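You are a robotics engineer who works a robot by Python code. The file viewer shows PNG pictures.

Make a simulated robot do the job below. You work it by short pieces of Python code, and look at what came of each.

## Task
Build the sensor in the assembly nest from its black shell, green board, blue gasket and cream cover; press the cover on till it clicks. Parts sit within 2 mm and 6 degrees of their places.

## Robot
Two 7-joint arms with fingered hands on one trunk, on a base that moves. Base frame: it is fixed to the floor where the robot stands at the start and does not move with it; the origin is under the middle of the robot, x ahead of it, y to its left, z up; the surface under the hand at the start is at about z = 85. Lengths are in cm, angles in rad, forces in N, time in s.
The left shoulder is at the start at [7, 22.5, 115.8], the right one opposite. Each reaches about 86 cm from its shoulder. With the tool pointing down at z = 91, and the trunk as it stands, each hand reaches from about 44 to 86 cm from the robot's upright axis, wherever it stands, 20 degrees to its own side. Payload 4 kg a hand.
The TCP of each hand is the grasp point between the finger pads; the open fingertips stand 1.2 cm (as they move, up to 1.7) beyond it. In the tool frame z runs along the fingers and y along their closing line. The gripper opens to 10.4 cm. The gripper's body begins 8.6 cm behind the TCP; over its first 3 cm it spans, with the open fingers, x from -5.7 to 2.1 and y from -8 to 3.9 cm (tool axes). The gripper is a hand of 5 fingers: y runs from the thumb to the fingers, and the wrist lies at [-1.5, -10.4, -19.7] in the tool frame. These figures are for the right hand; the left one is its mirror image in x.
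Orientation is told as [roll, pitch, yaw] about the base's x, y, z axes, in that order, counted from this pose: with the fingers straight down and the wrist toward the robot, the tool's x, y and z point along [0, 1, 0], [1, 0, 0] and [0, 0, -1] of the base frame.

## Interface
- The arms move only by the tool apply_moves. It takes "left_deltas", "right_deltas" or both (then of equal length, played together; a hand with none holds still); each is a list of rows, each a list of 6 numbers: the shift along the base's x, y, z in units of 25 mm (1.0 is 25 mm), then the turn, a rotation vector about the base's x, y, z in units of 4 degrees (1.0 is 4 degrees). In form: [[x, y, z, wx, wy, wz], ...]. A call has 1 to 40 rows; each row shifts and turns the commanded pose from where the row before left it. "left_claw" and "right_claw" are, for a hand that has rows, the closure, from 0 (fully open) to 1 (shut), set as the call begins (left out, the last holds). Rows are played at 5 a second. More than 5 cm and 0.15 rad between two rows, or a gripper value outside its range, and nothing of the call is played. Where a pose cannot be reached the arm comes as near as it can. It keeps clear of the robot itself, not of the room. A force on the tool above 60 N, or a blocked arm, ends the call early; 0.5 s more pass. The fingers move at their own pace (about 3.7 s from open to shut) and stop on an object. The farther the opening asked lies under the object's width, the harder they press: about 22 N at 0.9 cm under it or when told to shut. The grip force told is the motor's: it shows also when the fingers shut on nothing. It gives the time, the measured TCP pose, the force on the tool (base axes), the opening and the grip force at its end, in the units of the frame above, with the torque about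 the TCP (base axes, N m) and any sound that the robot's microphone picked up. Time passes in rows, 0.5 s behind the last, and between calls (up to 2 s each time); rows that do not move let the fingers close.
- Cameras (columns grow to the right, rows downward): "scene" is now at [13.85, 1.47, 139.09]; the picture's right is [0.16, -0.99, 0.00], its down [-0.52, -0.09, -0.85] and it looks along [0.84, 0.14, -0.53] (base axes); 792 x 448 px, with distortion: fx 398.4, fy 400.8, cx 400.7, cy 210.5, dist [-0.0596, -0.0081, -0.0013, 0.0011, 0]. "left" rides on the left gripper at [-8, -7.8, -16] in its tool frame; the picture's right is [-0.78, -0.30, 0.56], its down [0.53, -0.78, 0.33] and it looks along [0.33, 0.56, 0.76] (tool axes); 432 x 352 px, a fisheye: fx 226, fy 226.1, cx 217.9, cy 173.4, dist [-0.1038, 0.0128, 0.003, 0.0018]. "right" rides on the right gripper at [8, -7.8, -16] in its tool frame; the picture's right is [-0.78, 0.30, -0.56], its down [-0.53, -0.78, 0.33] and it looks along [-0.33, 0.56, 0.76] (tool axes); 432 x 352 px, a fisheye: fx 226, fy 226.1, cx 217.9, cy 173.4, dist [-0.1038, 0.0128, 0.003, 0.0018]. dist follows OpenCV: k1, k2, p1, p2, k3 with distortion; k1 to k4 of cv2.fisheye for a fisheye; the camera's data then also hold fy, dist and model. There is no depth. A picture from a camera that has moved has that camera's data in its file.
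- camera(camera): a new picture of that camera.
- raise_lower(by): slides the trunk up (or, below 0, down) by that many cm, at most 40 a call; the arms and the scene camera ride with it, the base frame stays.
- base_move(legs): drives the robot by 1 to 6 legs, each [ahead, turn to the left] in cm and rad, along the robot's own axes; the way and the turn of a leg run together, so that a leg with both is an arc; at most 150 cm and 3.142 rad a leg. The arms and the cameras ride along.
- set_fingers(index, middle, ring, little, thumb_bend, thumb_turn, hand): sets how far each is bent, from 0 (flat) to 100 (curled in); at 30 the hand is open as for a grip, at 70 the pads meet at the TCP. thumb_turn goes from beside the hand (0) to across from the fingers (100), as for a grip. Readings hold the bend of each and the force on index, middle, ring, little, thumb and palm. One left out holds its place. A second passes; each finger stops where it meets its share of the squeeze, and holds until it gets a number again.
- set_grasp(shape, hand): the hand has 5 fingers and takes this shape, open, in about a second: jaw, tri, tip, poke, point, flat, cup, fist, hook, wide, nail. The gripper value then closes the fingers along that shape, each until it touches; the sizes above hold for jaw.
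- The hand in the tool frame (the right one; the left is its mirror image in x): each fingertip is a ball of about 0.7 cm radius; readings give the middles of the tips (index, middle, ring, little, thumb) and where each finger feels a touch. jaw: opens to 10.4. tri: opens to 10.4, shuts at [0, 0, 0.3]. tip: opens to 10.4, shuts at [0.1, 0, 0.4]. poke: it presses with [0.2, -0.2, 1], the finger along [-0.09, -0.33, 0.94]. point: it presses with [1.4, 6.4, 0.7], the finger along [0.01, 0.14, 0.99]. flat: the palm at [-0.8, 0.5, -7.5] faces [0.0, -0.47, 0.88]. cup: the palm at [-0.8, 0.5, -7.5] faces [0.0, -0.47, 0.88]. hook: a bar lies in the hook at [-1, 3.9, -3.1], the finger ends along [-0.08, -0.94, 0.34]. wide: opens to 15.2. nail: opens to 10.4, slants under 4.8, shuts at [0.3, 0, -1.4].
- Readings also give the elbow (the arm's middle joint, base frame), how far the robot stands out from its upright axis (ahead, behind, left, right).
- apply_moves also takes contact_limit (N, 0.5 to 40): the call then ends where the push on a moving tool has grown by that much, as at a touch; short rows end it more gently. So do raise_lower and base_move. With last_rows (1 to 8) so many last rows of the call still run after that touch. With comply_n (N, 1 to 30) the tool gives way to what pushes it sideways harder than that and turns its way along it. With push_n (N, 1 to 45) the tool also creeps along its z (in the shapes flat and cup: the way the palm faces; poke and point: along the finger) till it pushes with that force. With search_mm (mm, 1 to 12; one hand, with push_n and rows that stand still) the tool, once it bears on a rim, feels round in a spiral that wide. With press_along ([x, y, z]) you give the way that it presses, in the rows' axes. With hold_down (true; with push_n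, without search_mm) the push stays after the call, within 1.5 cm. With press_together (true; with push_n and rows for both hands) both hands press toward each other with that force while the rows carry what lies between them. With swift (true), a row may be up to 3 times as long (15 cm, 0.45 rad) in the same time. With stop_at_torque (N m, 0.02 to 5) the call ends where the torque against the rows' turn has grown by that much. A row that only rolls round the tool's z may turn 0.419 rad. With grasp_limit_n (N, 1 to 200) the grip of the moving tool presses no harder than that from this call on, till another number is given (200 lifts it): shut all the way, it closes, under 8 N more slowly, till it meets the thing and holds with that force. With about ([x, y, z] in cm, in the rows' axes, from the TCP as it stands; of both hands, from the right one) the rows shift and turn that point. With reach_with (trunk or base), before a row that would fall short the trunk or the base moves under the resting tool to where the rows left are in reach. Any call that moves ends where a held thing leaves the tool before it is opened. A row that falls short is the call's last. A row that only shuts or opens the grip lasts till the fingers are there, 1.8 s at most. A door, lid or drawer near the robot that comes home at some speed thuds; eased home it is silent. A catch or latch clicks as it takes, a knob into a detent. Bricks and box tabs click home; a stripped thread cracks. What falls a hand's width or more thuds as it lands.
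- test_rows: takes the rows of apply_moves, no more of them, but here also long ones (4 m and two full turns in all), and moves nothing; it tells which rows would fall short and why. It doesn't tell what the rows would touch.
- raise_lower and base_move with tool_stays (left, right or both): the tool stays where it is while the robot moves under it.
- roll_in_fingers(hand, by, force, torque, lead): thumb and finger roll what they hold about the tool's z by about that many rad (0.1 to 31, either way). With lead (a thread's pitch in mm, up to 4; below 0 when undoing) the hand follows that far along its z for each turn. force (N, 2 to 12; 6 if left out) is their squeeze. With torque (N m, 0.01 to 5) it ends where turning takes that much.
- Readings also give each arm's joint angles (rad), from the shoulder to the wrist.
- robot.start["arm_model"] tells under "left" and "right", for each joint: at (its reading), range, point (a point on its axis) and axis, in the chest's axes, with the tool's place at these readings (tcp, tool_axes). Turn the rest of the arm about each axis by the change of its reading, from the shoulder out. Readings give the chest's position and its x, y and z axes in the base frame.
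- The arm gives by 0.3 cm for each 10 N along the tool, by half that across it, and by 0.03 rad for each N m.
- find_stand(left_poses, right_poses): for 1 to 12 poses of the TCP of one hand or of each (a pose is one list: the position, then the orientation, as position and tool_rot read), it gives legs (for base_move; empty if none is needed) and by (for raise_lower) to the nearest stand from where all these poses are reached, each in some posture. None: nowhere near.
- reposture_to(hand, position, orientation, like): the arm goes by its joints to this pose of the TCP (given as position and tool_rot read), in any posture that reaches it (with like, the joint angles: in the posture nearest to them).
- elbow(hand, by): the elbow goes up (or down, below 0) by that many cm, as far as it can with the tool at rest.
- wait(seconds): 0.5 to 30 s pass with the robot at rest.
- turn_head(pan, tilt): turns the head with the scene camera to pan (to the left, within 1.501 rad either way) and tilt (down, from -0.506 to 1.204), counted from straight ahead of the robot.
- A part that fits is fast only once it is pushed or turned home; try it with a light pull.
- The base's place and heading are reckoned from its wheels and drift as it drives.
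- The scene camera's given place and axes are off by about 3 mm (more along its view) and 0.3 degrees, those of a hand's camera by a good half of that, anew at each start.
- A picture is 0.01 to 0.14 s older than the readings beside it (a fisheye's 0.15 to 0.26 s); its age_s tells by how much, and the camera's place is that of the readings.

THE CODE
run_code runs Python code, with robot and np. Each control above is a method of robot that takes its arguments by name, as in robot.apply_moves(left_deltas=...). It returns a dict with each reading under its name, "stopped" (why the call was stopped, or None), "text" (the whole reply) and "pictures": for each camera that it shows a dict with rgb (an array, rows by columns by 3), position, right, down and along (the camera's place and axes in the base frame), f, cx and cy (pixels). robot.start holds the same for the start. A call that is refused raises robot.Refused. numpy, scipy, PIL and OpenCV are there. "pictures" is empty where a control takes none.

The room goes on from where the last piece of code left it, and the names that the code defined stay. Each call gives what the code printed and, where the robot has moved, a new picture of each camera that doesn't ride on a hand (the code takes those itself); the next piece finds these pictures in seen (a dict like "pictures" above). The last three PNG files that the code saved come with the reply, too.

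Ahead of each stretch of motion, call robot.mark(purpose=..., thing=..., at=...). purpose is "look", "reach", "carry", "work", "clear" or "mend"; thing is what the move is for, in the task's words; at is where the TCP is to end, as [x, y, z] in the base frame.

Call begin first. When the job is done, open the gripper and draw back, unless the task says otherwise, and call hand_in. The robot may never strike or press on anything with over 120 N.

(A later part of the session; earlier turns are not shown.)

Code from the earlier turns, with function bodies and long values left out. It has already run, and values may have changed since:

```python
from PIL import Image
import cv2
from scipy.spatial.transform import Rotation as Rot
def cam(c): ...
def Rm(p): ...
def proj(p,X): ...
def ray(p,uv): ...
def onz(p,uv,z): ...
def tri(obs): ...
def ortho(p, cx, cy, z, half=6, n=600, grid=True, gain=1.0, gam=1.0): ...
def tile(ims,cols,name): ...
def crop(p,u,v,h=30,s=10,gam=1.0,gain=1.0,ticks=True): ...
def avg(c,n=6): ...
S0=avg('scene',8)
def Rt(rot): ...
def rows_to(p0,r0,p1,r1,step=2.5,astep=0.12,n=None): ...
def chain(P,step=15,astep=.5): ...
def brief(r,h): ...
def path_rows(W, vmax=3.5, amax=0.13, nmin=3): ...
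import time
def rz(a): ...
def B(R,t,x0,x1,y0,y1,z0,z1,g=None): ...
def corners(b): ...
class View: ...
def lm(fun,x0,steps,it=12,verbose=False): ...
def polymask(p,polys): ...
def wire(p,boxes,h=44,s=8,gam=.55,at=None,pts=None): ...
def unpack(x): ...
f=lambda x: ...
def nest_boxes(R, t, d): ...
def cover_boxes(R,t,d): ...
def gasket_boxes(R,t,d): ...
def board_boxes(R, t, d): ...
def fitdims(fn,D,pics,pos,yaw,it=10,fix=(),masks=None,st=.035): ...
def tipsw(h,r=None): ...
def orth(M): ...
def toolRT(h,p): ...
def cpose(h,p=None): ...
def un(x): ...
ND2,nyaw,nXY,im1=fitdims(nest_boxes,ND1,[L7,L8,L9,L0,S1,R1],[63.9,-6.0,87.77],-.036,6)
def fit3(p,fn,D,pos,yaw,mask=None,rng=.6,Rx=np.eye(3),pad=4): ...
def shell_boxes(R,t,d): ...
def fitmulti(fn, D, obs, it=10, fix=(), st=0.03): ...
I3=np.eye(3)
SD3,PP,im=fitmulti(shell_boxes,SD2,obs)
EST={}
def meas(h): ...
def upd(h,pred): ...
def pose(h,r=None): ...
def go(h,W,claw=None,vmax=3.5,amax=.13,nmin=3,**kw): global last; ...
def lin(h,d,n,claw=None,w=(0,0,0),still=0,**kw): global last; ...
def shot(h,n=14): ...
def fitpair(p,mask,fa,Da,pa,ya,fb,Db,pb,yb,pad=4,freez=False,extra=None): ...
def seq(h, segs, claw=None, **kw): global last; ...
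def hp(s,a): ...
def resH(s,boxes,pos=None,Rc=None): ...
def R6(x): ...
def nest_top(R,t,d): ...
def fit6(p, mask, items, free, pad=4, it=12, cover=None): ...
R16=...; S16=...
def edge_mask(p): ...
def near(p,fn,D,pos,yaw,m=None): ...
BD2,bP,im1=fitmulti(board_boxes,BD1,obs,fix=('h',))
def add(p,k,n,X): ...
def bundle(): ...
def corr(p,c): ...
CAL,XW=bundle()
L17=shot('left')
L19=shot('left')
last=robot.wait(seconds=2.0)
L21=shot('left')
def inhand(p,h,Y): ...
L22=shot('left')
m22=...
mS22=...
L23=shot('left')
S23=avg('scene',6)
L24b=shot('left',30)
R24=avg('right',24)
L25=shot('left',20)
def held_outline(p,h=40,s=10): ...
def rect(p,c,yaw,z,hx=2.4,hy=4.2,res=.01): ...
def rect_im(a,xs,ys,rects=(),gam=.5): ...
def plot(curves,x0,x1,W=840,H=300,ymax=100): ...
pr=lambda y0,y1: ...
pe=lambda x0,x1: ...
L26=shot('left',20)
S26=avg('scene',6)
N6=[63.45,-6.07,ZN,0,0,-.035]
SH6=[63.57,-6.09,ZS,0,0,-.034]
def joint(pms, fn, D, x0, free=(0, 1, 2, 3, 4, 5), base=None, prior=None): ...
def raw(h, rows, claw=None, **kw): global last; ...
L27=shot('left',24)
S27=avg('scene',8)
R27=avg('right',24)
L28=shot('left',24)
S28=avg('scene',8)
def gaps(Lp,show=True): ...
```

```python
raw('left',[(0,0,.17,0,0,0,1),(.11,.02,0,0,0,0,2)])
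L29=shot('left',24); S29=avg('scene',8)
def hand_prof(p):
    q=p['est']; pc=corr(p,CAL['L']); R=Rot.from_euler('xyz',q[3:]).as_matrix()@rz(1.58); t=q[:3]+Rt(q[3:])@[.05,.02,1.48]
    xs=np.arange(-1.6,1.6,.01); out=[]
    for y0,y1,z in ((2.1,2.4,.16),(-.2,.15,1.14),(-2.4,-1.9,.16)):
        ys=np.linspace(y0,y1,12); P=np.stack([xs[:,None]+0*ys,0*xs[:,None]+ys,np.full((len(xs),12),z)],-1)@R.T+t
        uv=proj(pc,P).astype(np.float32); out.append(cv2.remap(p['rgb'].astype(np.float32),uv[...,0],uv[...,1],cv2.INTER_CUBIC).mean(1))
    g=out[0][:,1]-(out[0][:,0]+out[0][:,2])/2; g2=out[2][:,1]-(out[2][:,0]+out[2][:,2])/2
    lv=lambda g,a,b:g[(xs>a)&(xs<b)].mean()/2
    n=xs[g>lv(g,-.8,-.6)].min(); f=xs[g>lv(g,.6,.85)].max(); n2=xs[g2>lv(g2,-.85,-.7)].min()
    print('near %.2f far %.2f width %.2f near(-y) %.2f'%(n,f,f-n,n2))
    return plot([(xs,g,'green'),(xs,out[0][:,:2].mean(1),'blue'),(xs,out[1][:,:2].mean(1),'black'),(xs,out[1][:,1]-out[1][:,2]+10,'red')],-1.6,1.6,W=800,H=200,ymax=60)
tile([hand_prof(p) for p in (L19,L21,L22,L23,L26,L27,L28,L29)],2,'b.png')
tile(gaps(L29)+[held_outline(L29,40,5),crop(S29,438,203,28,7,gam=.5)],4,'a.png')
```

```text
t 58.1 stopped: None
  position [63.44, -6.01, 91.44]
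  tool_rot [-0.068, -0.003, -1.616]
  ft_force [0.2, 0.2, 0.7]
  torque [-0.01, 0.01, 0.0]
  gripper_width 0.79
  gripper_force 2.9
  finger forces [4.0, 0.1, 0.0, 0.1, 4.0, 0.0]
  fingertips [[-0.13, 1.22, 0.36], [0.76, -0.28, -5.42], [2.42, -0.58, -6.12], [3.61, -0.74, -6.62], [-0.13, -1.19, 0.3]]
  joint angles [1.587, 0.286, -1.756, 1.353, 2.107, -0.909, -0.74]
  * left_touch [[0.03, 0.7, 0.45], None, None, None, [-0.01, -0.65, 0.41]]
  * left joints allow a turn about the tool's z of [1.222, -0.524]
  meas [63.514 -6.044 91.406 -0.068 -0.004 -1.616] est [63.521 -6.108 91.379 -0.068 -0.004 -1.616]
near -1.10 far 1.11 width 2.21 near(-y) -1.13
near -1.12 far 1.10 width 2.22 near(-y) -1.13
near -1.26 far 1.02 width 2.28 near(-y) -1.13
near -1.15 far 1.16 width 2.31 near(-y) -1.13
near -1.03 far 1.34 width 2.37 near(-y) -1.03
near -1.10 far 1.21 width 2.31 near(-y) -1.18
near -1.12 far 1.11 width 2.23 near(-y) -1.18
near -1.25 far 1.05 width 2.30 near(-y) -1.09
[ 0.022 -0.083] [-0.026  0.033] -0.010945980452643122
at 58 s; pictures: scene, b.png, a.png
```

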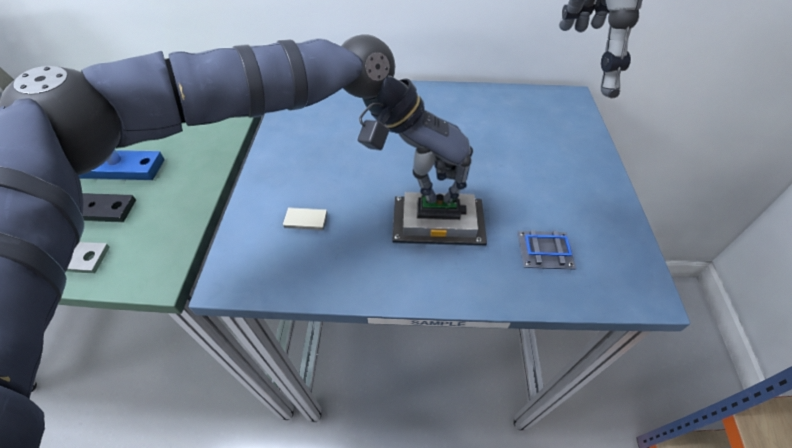

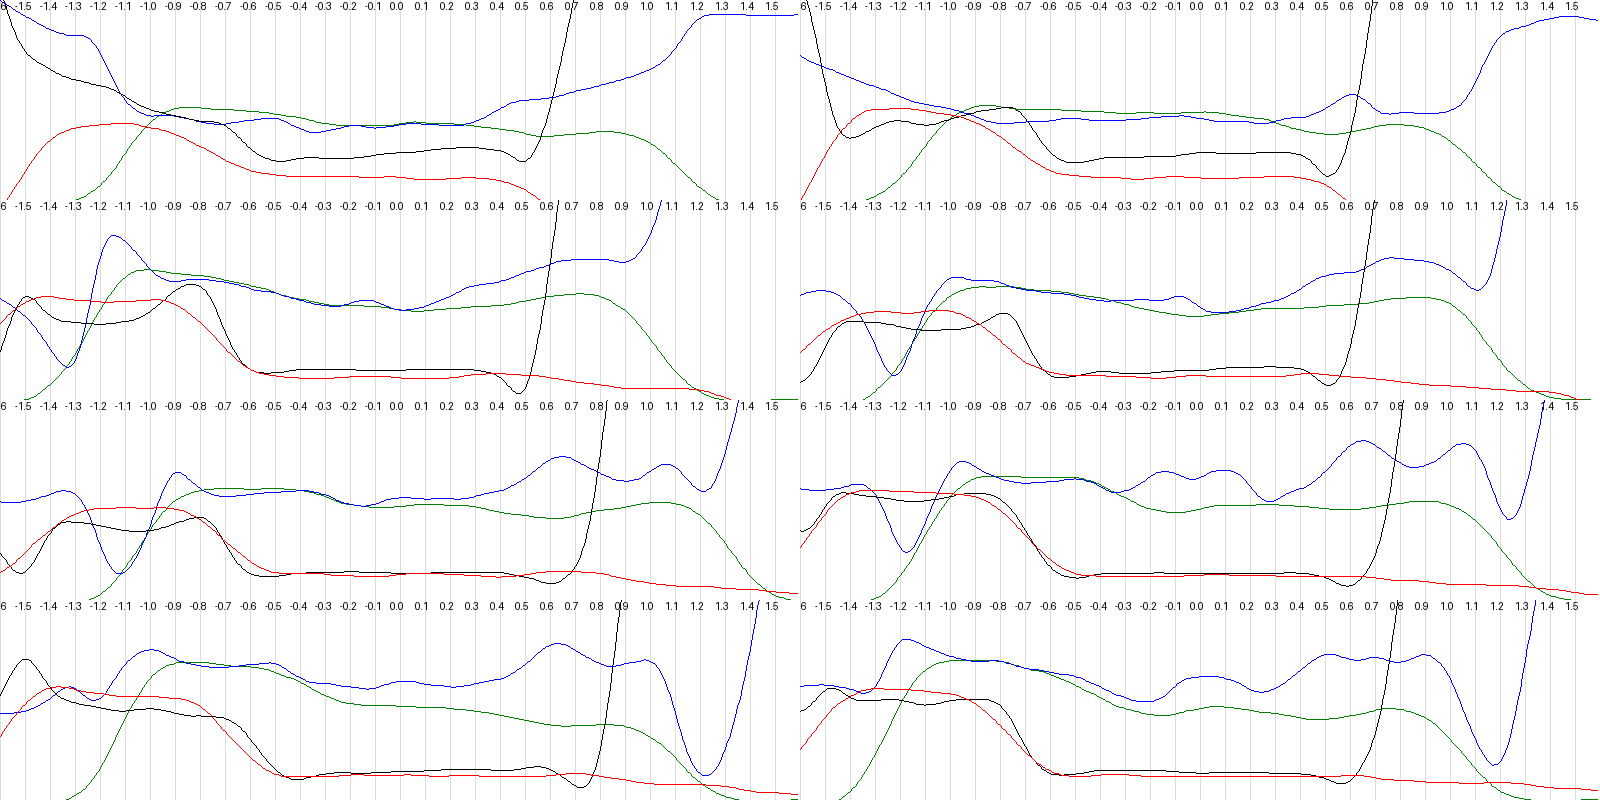

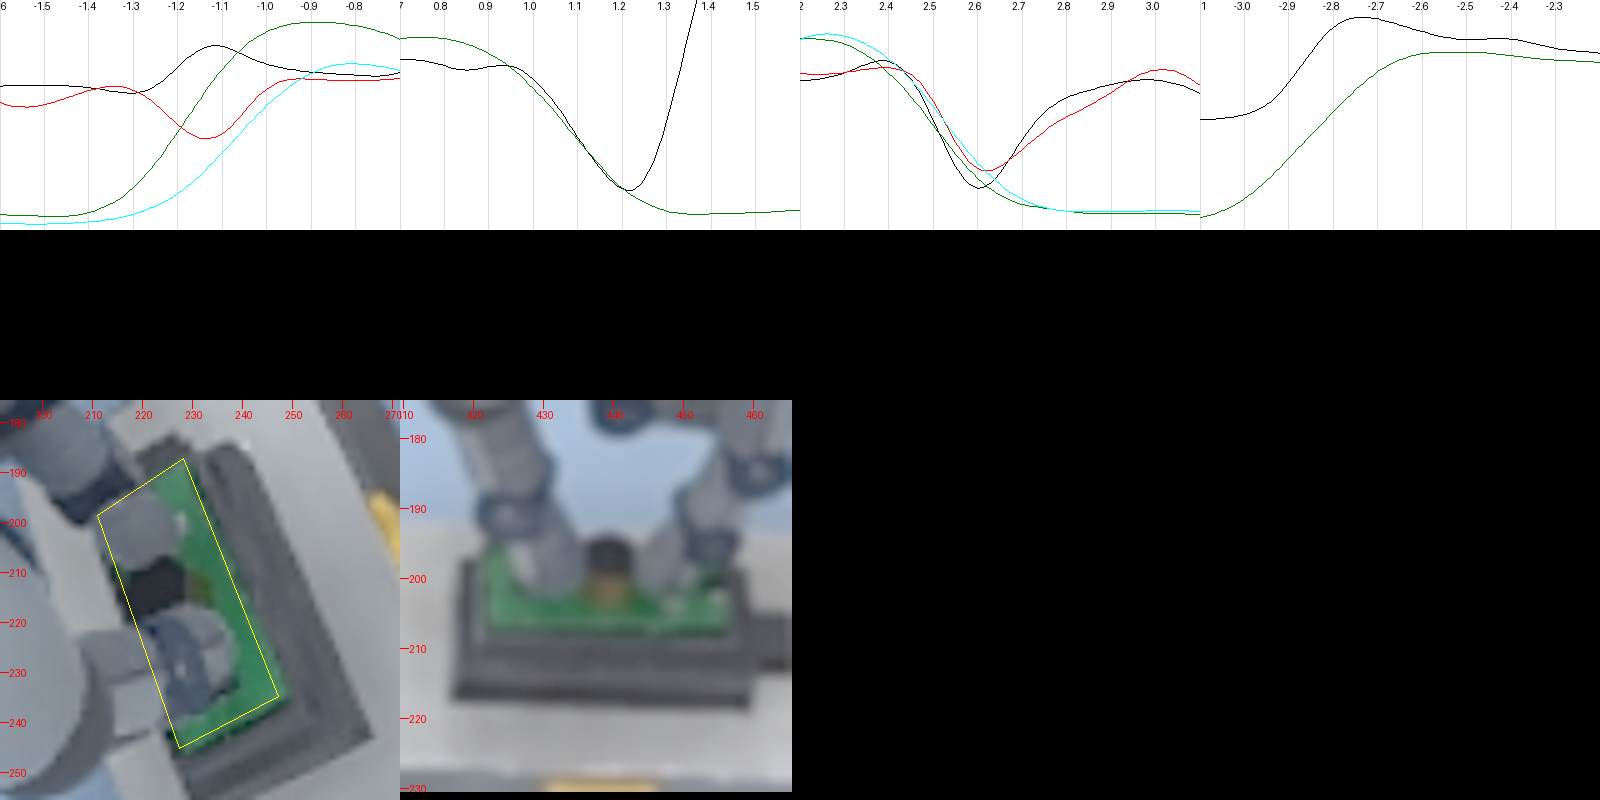

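```python
raw('left',[(-.02,.02,0,0,0,-.03,1),(.08,0,-.13,0,.08,0,2),(.18,0,-.03,0,0,0,2)],contact_limit=3.0)
L30=shot('left',24); S30=avg('scene',8)
hand_prof(L30)
tile(gaps(L30),4,'b.png'); tile([held_outline(L30),crop(S30,438,203,28,14,gam=.5)],2,'a.png')
```

```text
t 59.3 stopped: None
  position [63.71, -6.04, 91.19]
  tool_rot [-0.145, -0.011, -1.647]
  ft_force [-0.3, -0.1, -0.6]
  torque [-0.01, 0.01, -0.01]
  gripper_width 0.68
  gripper_force 3.1
  finger forces [3.8, 0.0, 0.1, 0.1, 3.8, 0.0]
  fingertips [[-0.13, 1.22, 0.36], [0.76, -0.28, -5.42], [2.42, -0.58, -6.12], [3.61, -0.74, -6.62], [-0.06, -1.22, 0.4]]
  joint angles [1.548, 0.248, -1.714, 1.236, 2.176, -1.021, -0.819]
  * left_touch [[0.0, 0.74, 0.32], None, None, None, [0.07, -0.7, 0.38]]
  * left joints allow a turn about the tool's z of [0.873, -2.094]
  meas [63.799 -6.111 91.226 -0.145 -0.011 -1.647] est [63.778 -6.098 91.222 -0.145 -0.011 -1.647]
near -1.23 far 1.03 width 2.26 near(-y) -1.11
[ 0.002 -0.103] [-0.023  0.097] -0.04260881884391644
at 59 s; pictures: scene, b.png, a.png
```

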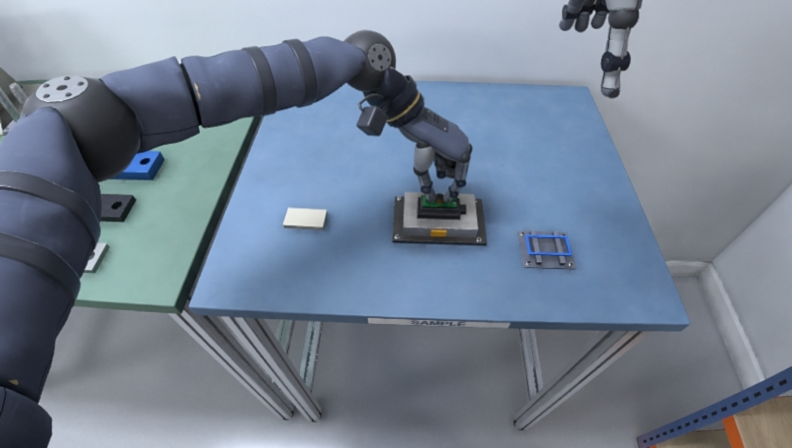

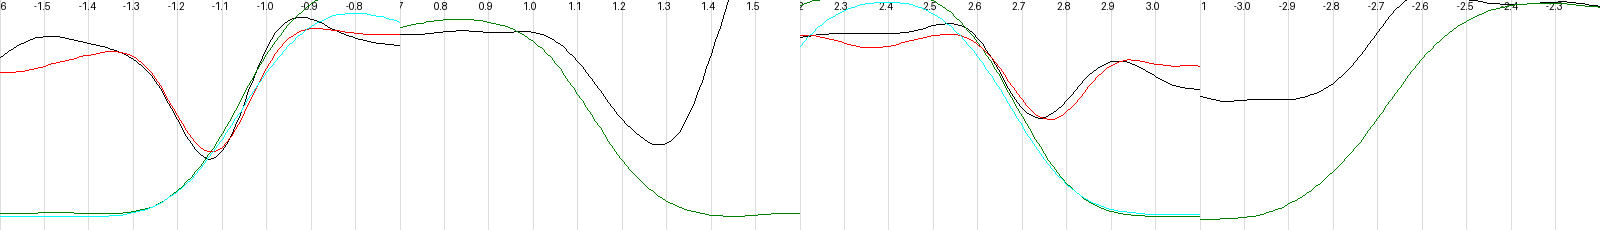

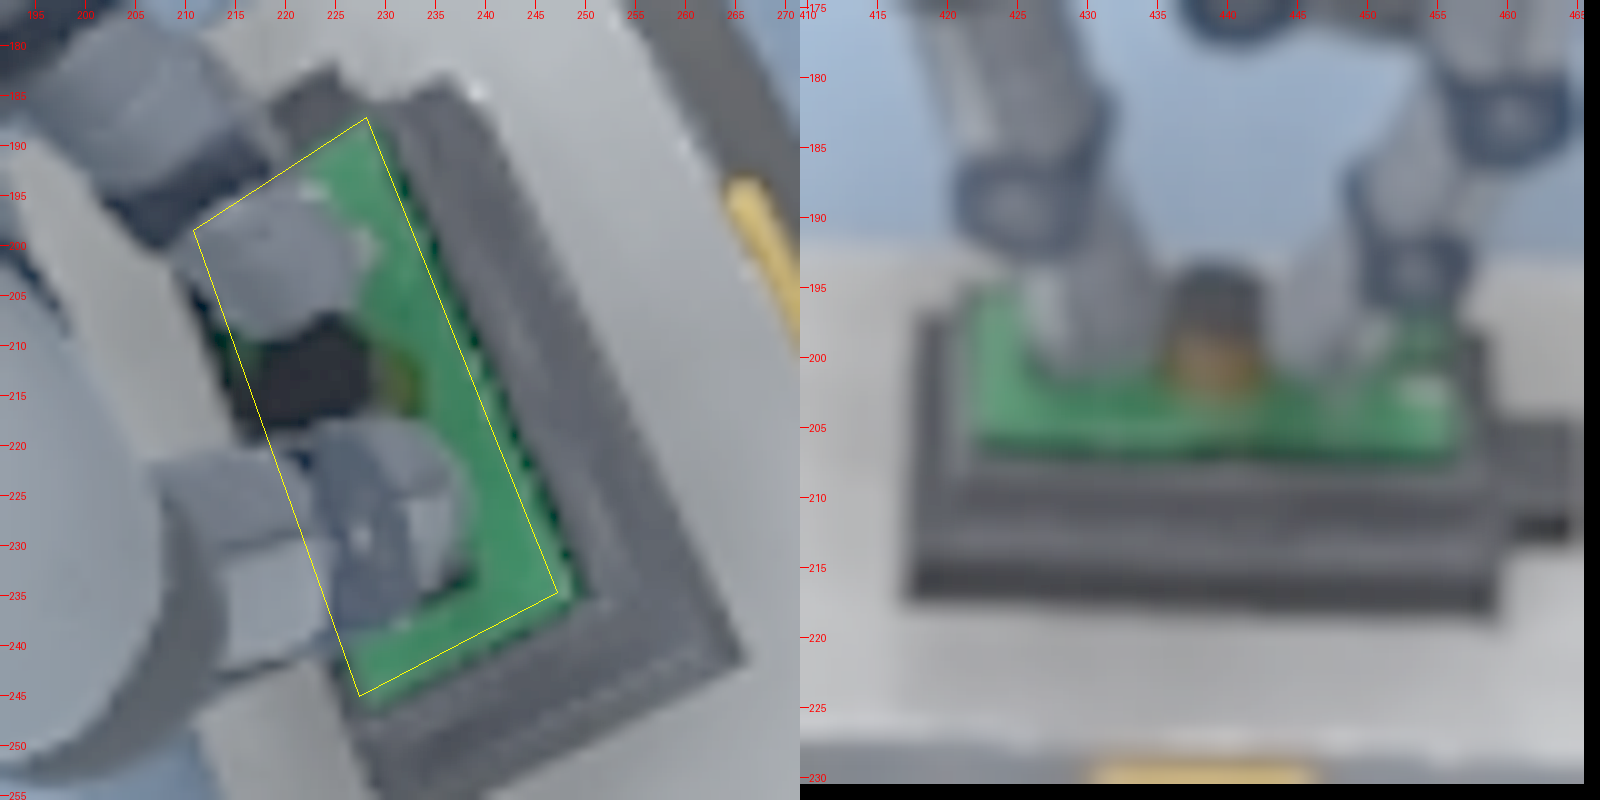

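```python
raw('left',[(0.02,-.04,-.08,0,0,0,1),(0,0,-1.2,0,0,0,9)],contact_limit=2.5)
L31=shot('left',24); S31=avg('scene',8)
hand_prof(L31)
tile(gaps(L31),4,'b.png'); tile([held_outline(L31),crop(S31,438,203,28,14,gam=.5)],2,'a.png')
```

```text
t 61.8 stopped: None
  position [63.69, -6.26, 89.91]
  tool_rot [-0.145, -0.011, -1.647]
  ft_force [-1.3, 0.8, 1.8]
  torque [0.03, -0.05, 0.0]
  gripper_width 0.69
  gripper_force 3.3
  finger forces [4.0, 0.0, 0.0, 0.0, 5.5, 0.0]
  fingertips [[-0.13, 1.22, 0.36], [0.76, -0.28, -5.42], [2.42, -0.58, -6.12], [3.61, -0.74, -6.62], [0.0, -1.23, 0.43]]
  joint angles [1.525, 0.243, -1.716, 1.229, 2.162, -1.009, -0.826]
  * left_touch [[-0.07, 0.65, 0.44], None, None, None, [0.04, -0.76, 0.51]]
  * left joints allow a turn about the tool's z of [0.873, -2.094]
  meas [63.734 -6.27  90.    -0.145 -0.011 -1.648] est [63.769 -6.198 89.968 -0.145 -0.011 -1.648]
near -1.04 far 1.22 width 2.26 near(-y) -0.91
[ 0.036 -0.066] [-0.056  0.117] -0.03515204195230368
at 62 s; pictures: scene, b.png, a.png
```

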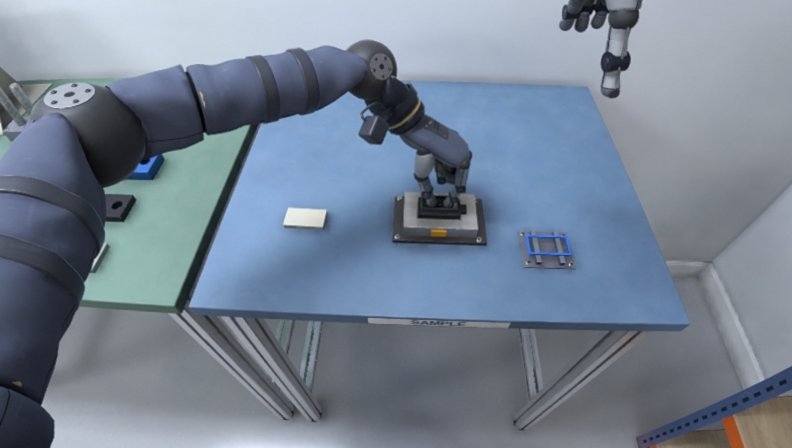

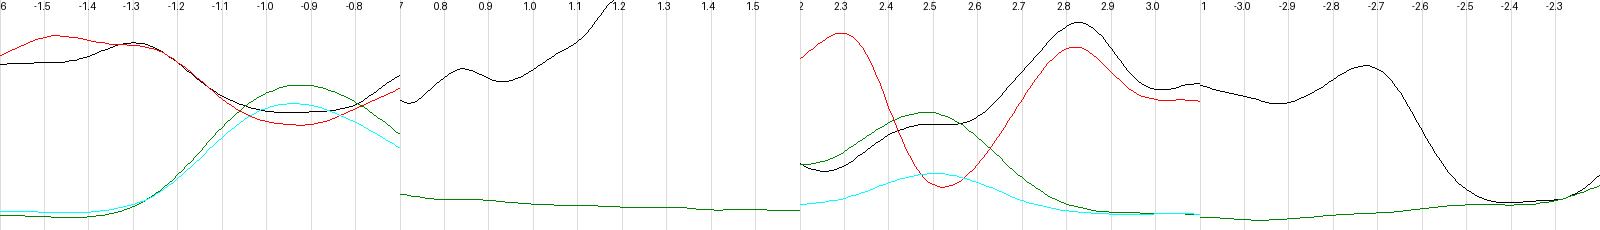

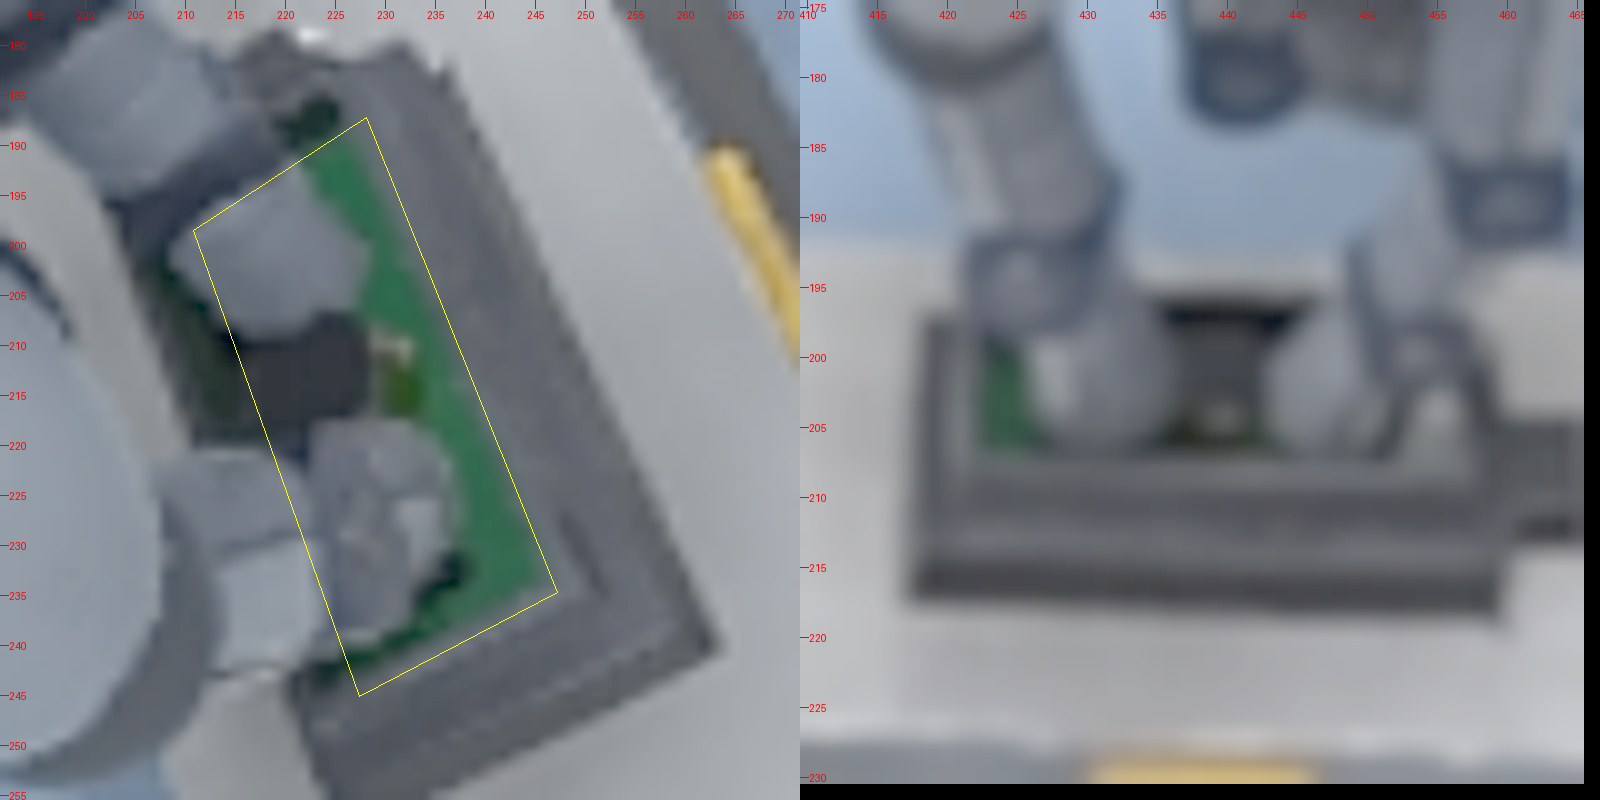

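```python
robot.mark(purpose='clear',thing='green board',at=[63.8,-6.1,94])
raw('left',[(0,0,0.05,0,0,0,2),(0,.05,.35,0,0,0,2),(0,0,1.2,0,0,0,2),(0,0,2.4,0,-.06,0,2)],claw=.83)
L32=shot('left',20); S32=avg('scene',8)
tile([crop(L32,245,222,40,10,gam=.6),crop(S32,438,203,28,14,gam=.6)],2,'a.png')
```

```text
t 64.6 stopped: None
  position [63.58, -6.15, 93.9]
  tool_rot [-0.089, -0.006, -1.646]
  ft_force [0.3, 0.4, 0.2]
  torque [-0.02, 0.06, 0.01]
  gripper_width 1.63
  gripper_force 0.0
  finger forces [0.0, 0.0, 0.0, 0.1, 0.1, 0.1]
  fingertips [[0.02, 1.58, 0.45], [0.83, -0.37, -4.71], [2.53, -0.74, -5.47], [3.69, -0.74, -6.25], [0.0, -1.71, 0.34]]
  joint angles [1.613, 0.274, -1.721, 1.311, 2.159, -0.991, -0.773]
  * left joints allow a turn about the tool's z of [1.222, -2.269]
  meas [63.649 -6.075 93.93  -0.09  -0.007 -1.646] est [63.715 -6.115 93.951 -0.09  -0.007 -1.646]
at 65 s; pictures: scene, a.png
```

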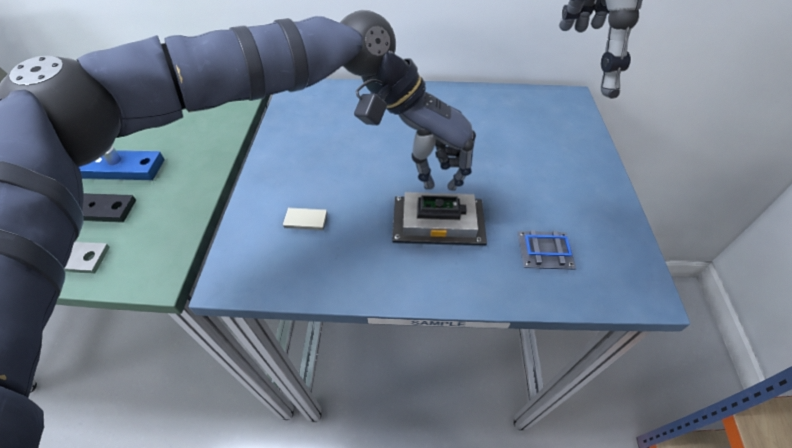

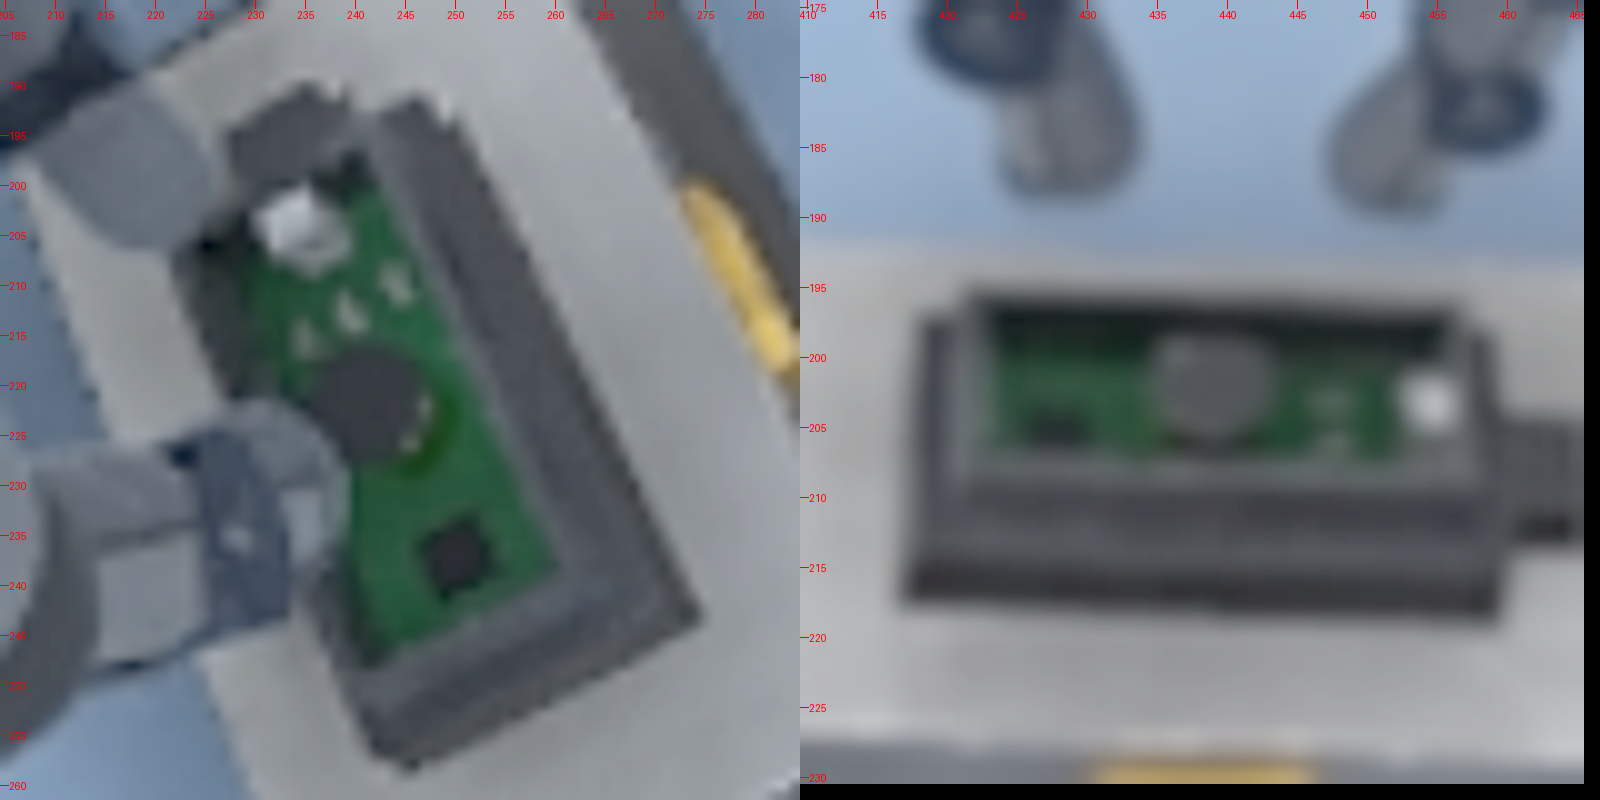

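```python
m32=polymask(L17,[np.array([[150,150],[205,165],[215,180],[224,192],[228,200],[224,207],[217,209],[150,215]]),np.array([[150,190],[200,205],[208,222],[221,223],[229,220],[237,224],[240.5,230],[239.5,237],[234,243],[225,248],[212,252],[200,260],[150,260]])])
x,im=joint([(corr(L32,CAL['L']),m32),(corr(S32,CAL['S']),None)],board_boxes,BD2,[63.55,-6.1,88.56,0,0,-.035],base=[b[:4]+('n'+b[4],) for b in nest_boxes(R6(N6),N6[:3],ND2)[:9]]+shell_boxes(R6(SH6),SH6[:3],dict(SD3,hf=.8)))
def gs_boxes(R,t,d):
    L=gasket_boxes(R,t,d); R2=R@rz(d['dyaw']*.2); t=np.array(t,float)+[d['sx'],d['sy'],0]
    L+=[B(R2,t,-d['rl'],d['rl'],s*d['ry']-d['rw'],s*d['ry']+d['rw'],-d['rh'],0,'rail') for s in(-1,1)]
    L+=[B(R2,t,-d['px'],d['px'],-d['py'],d['py'],-d['rh']-d['ph'],-d['rh'],'pl')]
    L+=[B(R2,t,a*(d['px']-d['sm'])-.25,a*(d['px']-d['sm'])+.25,b*(d['py']-d['sm'])-.25,b*(d['py']-d['sm'])+.25,-d['rh'],-d['rh']+.12,'sc') for a in(-1,1) for b in(-1,1)]
    return L
GD=dict(a=3.3,b=1.85,w=.4,h=.25,dyaw=0,sx=0,sy=0,rl=3.0,ry=1.8,rw=.35,rh=.6,px=3.4,py=3.9,ph=.2,sm=.7)
gp=[corr(S32,CAL['S']),corr(R16,CAL['R']),corr(L32,CAL['L']),corr(L22,CAL['L'])]
tile([ortho(p,58,-23,85.9,5.5,440) for p in gp],2,'a.png')
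```

```text
rel [-0.051  0.074  1.206 -0.003 -0.007  0.01 ] shifts [-0.099  0.059 -0.056  0.073] e 5.251
at 65 s; pictures: a.png
```

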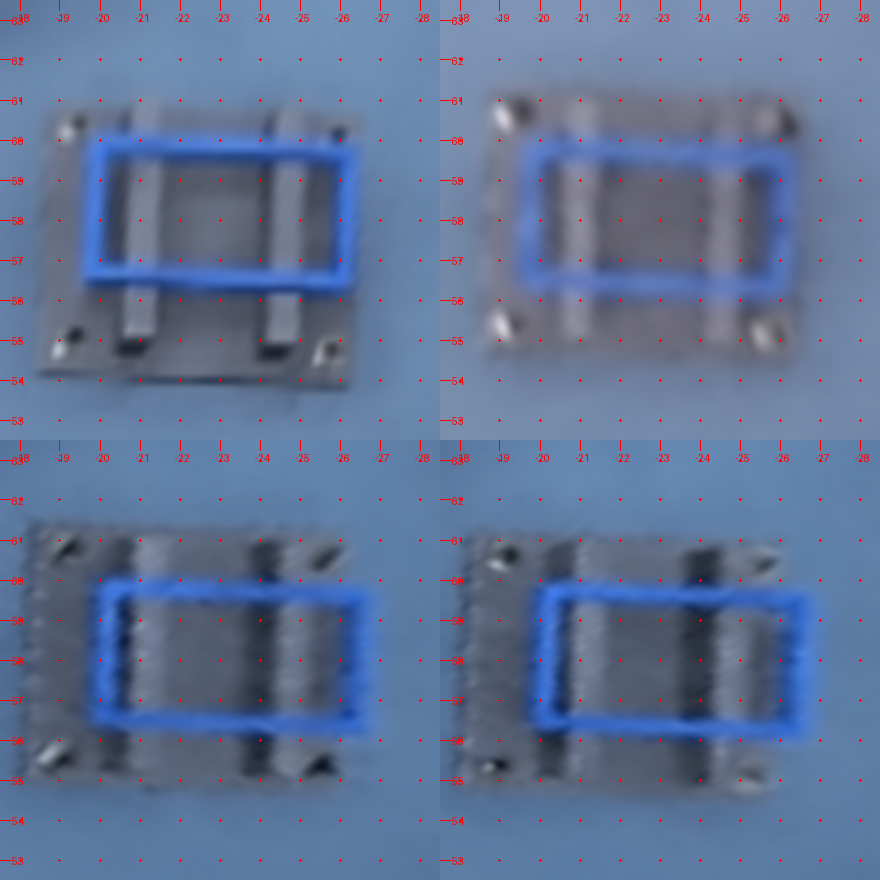

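```python
t0=time.time()
gp=[corr(S32,CAL['S']),corr(R16,CAL['R']),corr(L32,CAL['L']),corr(L22,CAL['L']),corr(S0,CAL['S']),corr(L31,CAL['L'])]
obs=[(p,)+near(p,gs_boxes,GD,[58.1,-23.0,85.85],-.04,edge_mask(p))+(edge_mask(p),I3) for p in gp]
GD1,gP,im=fitmulti(gs_boxes,GD,obs,8)
print(tri([(p,proj(p,[q[0],q[1],85.85])) for p,q in list(zip(gp,gP))[:4]]),time.time()-t0)
tile(im,4,'a.png')
```

```text
{'a': 3.37, 'b': 1.86, 'w': 0.45, 'h': 0.41, 'dyaw': -0.0, 'sx': -0.06, 'sy': -0.03, 'rl': 2.94, 'ry': 1.81, 'rw': 0.39, 'rh': 0.75, 'px': 3.22, 'py': 3.79, 'ph': 0.67, 'sm': 0.52} 8.3
[[ 58.011 -22.86   -0.036]
 [ 58.055 -22.794  -0.033]
 [ 58.084 -23.017  -0.031]
 [ 57.95  -22.999  -0.045]
 [ 58.243 -22.842  -0.031]
 [ 58.048 -22.898  -0.031]]
(array([ 57.998, -22.81 ,  85.988]), [0.07, 0.06, 0.1, 0.07]) 13.45970892906189
at 65 s; pictures: a.png
```

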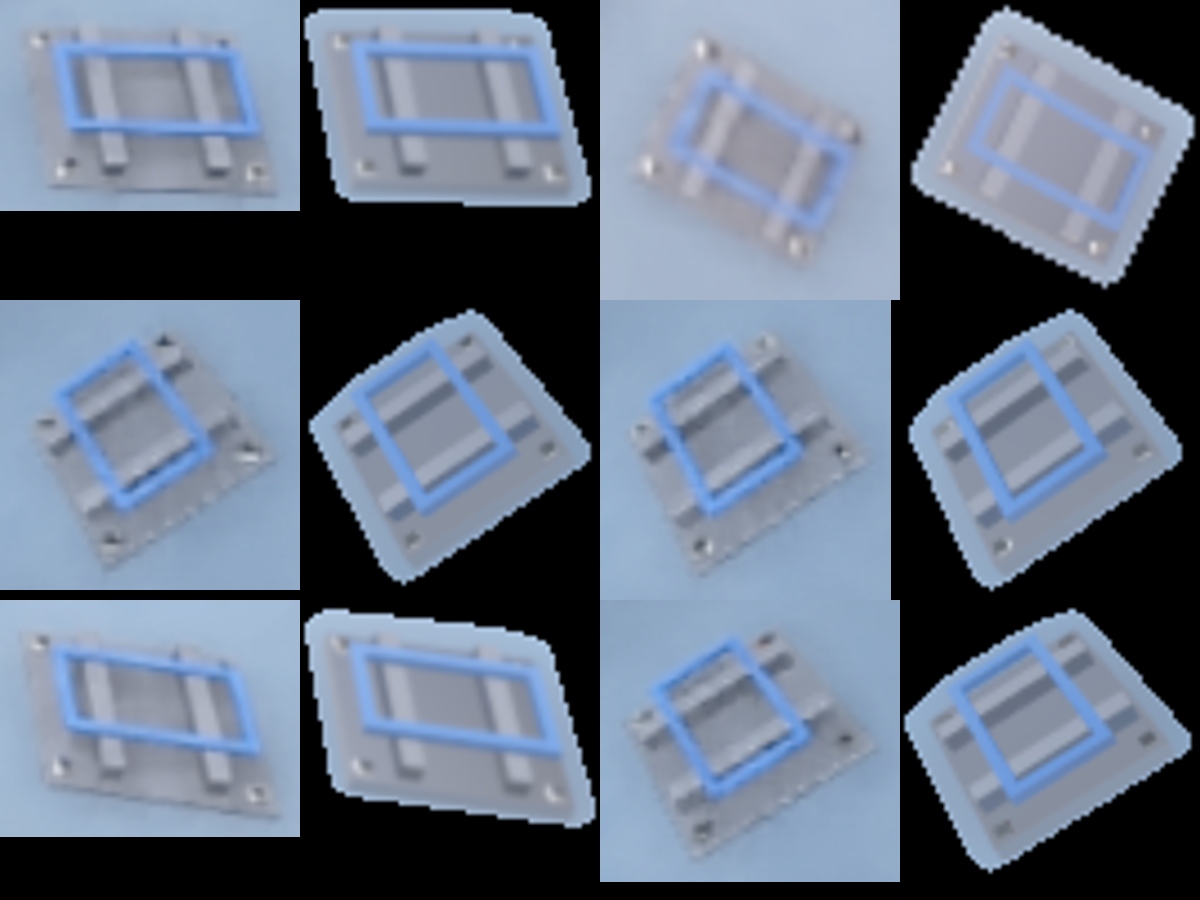

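```python
def go2(WL,WR,cl=None,cr=None,vmax=3.5,amax=.13,delayL=0,delayR=0,**kw):
    global last
    a=path_rows([pose('left')]+WL,vmax,amax); b=path_rows([pose('right')]+WR,vmax,amax)
    n=max(len(a)+delayL,len(b)+delayR); Z=[[0]*6]
    a=Z*delayL+a; b=Z*delayR+b; a+=Z*(n-len(a)); b+=Z*(n-len(b))
    t=robot.test_rows(left_deltas=a,right_deltas=b)['text']
    if not t.startswith('every'): print(t); return None
    k={}
    if cl is not None: k['left_claw']=cl
    if cr is not None: k['right_claw']=cr
    last=robot.apply_moves(left_deltas=a,right_deltas=b,**k,**kw); print(n,'rows')
    for h,W in (('left',WL),('right',WR)): brief(last,h); upd(h,np.array(W[-1],float))
    return last
EST['right']=meas('right')
robot.mark(purpose='reach',thing='blue gasket',at=[58.0,-22.8,86.5])
last=robot.set_grasp(shape='tip',hand='right')
go2([[63.6,0,96,0,0,-1.4],[63.5,16,95,0,0,-.7]],[[58,-22.8,98,0,0,-.034],[58.0,-22.8,89.5,0,0,-.034]],cl=.5,cr=.5,delayR=3)
R33=shot('right',30); L33=shot('left',16); S33=avg('scene',6)
GD1.update(ph=.22)
bx=gs_boxes(rz(-.034),[58.0,-22.81,85.99],GD1)
tile([wire(corr(R33,CAL['R']),bx[:6],55,7,pts=tipsw('right'),gam=.8),Image.fromarray(L33['rgb']).resize((864,704),Image.BICUBIC)],2,'a.png')
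```

```text
14 rows
t 68.7 stopped: None
  position [63.47, 16.15, 95.11]
  tool_rot [0.002, -0.005, -0.703]
  ft_force [-0.2, -0.7, 0.3]
  torque [-0.03, -0.01, -0.02]
  gripper_width 5.09
  gripper_force 0.1
  finger forces [0.0, 0.1, 0.0, 0.0, 0.1, 0.1]
  fingertips [[-0.1, 3.38, 0.46], [0.83, -0.37, -4.71], [2.53, -0.74, -5.47], [3.69, -0.74, -6.25], [-0.01, -3.38, 0.33]]
  joint angles [1.993, 0.902, -2.14, 1.976, 1.449, -0.648, 0.438]
  * left joints allow a turn about the tool's z of [3.142, -2.967]
  * right joints allow a turn about the tool's z of [5.236, -0.698]
  meas [63.526 16.143 95.134  0.003 -0.006 -0.703] est [63.511 16.064 95.06   0.003 -0.006 -0.703]
t 68.7 stopped: None
  position [58.06, -22.76, 89.49]
  tool_rot [-0.002, 0.003, -0.035]
  ft_force [0.4, 0.1, 0.4]
  torque [0.02, -0.01, -0.01]
  gripper_width 5.13
  gripper_force 0.1
  finger forces [0.0, 0.0, 0.0, 0.1, 0.0, 0.1]
  fingertips [[-0.02, 3.35, 0.39], [-0.93, -0.28, -4.68], [-2.52, -0.71, -5.58], [-3.71, -0.77, -6.16], [-0.01, -3.43, 0.32]]
  joint angles [1.108, 1.108, -1.304, 2.276, -2.424, 1.351, -1.906]
  * left joints allow a turn about the tool's z of [3.142, -2.967]
  * right joints allow a turn about the tool's z of [5.236, -0.698]
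  meas [ 58.117 -22.715  89.433  -0.002   0.002  -0.032] est [ 58.053 -22.762  89.47   -0.002   0.002  -0.032]
at 69 s; pictures: scene, a.png
```

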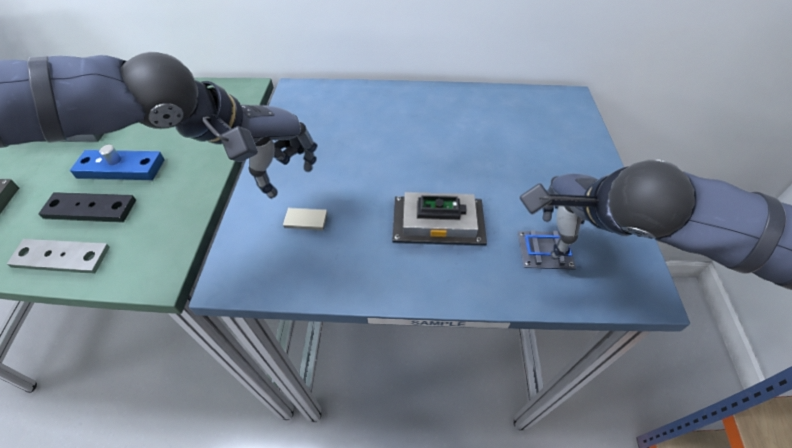

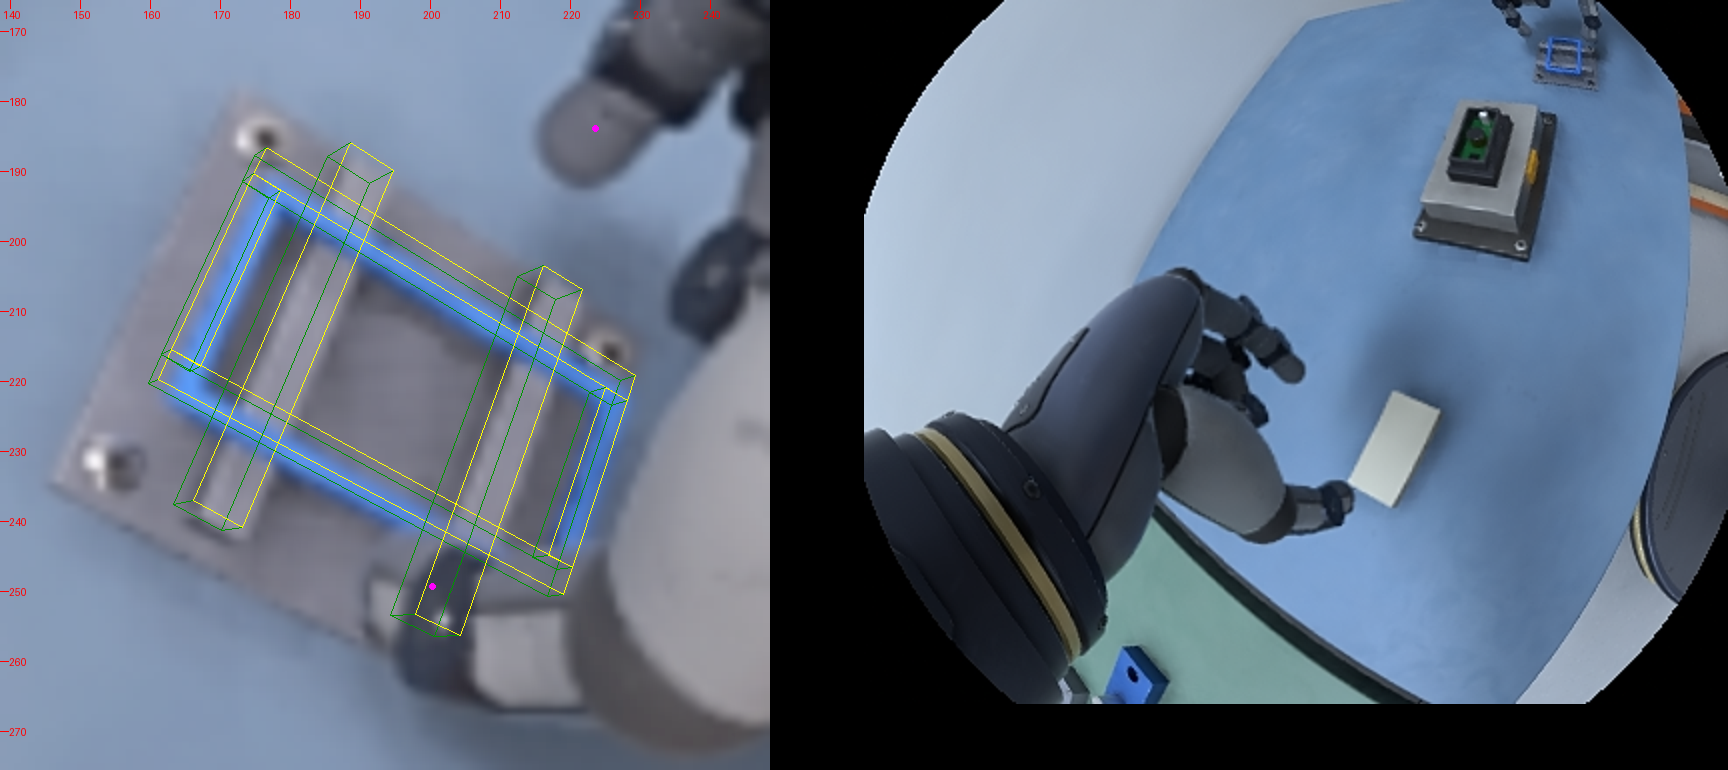

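```python
RTH=np.array([[300,190],[255,200],[240,212],[231,226],[226,238],[221,245],[210,243],[203,240],[196,240],[190,246],[189,256],[195,266],[205,272],[300,290]])
RIX=np.array([[213,182],[220,172],[225,150],[270,150],[270,215],[233,215],[232,205],[240,188],[228,193],[218,194]])
m33=polymask(R33,[RTH,RIX])
pc=corr(R33,CAL['R'])
obs=[(pc,[57.85,-22.95,85.99],-.034,m33,I3),(gp[0],[57.95,-22.8,85.99],-.034,None,I3),(gp[5],[58.05,-22.7,85.99],-.034,edge_mask(gp[5]),I3)]
GD2,gP2,im=fitmulti(gs_boxes,GD1,obs,6,fix=('ph',))
tile(im,6,'b.png')
g=gP2[0]; q=pose('right')
seq('right',[(g[0]+.05-q[0],g[1]-q[1],87.1-q[2],0,5),(0,0,-.85,0,7)],contact_limit=2.5)
R34=shot('right',30); L34=shot('left',16)
bx=gs_boxes(rz(g[2]),[g[0],g[1],85.99],GD2)
tile([wire(corr(R34,CAL['R']),bx[:4],55,7,pts=tipsw('right'),gam=.8),crop(L34,*proj(L34,[58,-23,86.5]),27,14,gam=.7)],2,'a.png')
```

```text
{'a': 3.33, 'b': 1.83, 'w': 0.41, 'h': 0.43, 'dyaw': 0.0, 'sx': -0.05, 'sy': -0.02, 'rl': 2.91, 'ry': 1.81, 'rw': 0.38, 'rh': 0.75, 'px': 3.19, 'py': 3.78, 'ph': 0.22, 'sm': 0.5} 10.9
[[ 57.778 -22.892  -0.03 ]
 [ 57.887 -22.797  -0.037]
 [ 58.047 -22.727  -0.033]]
t 71.4 stopped: None
  position [57.81, -22.89, 86.31]
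  tool_rot [-0.002, 0.001, -0.035]
  ft_force [0.3, 0.2, 2.6]
  torque [0.0, -0.07, -0.02]
  gripper_width 5.22
  gripper_force 0.0
  finger forces [2.2, 0.0, 0.0, 0.0, 0.5, 0.0]
  fingertips [[0.0, 3.38, 0.38], [-0.93, -0.28, -4.68], [-2.52, -0.71, -5.58], [-3.71, -0.77, -6.16], [-0.01, -3.43, 0.32]]
  joint angles [1.042, 1.11, -1.339, 2.255, -2.515, 1.292, -1.881]
  * right_touch [[-0.14, 3.39, 0.96], None, None, None, [-0.01, -3.26, 1.01]]
  * right joints allow a turn about the tool's z of [5.236, -0.698]
  meas [ 57.796 -22.916  86.266  -0.003   0.001  -0.032] est [ 57.814 -22.903  86.257  -0.003   0.001  -0.032]
at 71 s; pictures: scene, b.png, a.png
```

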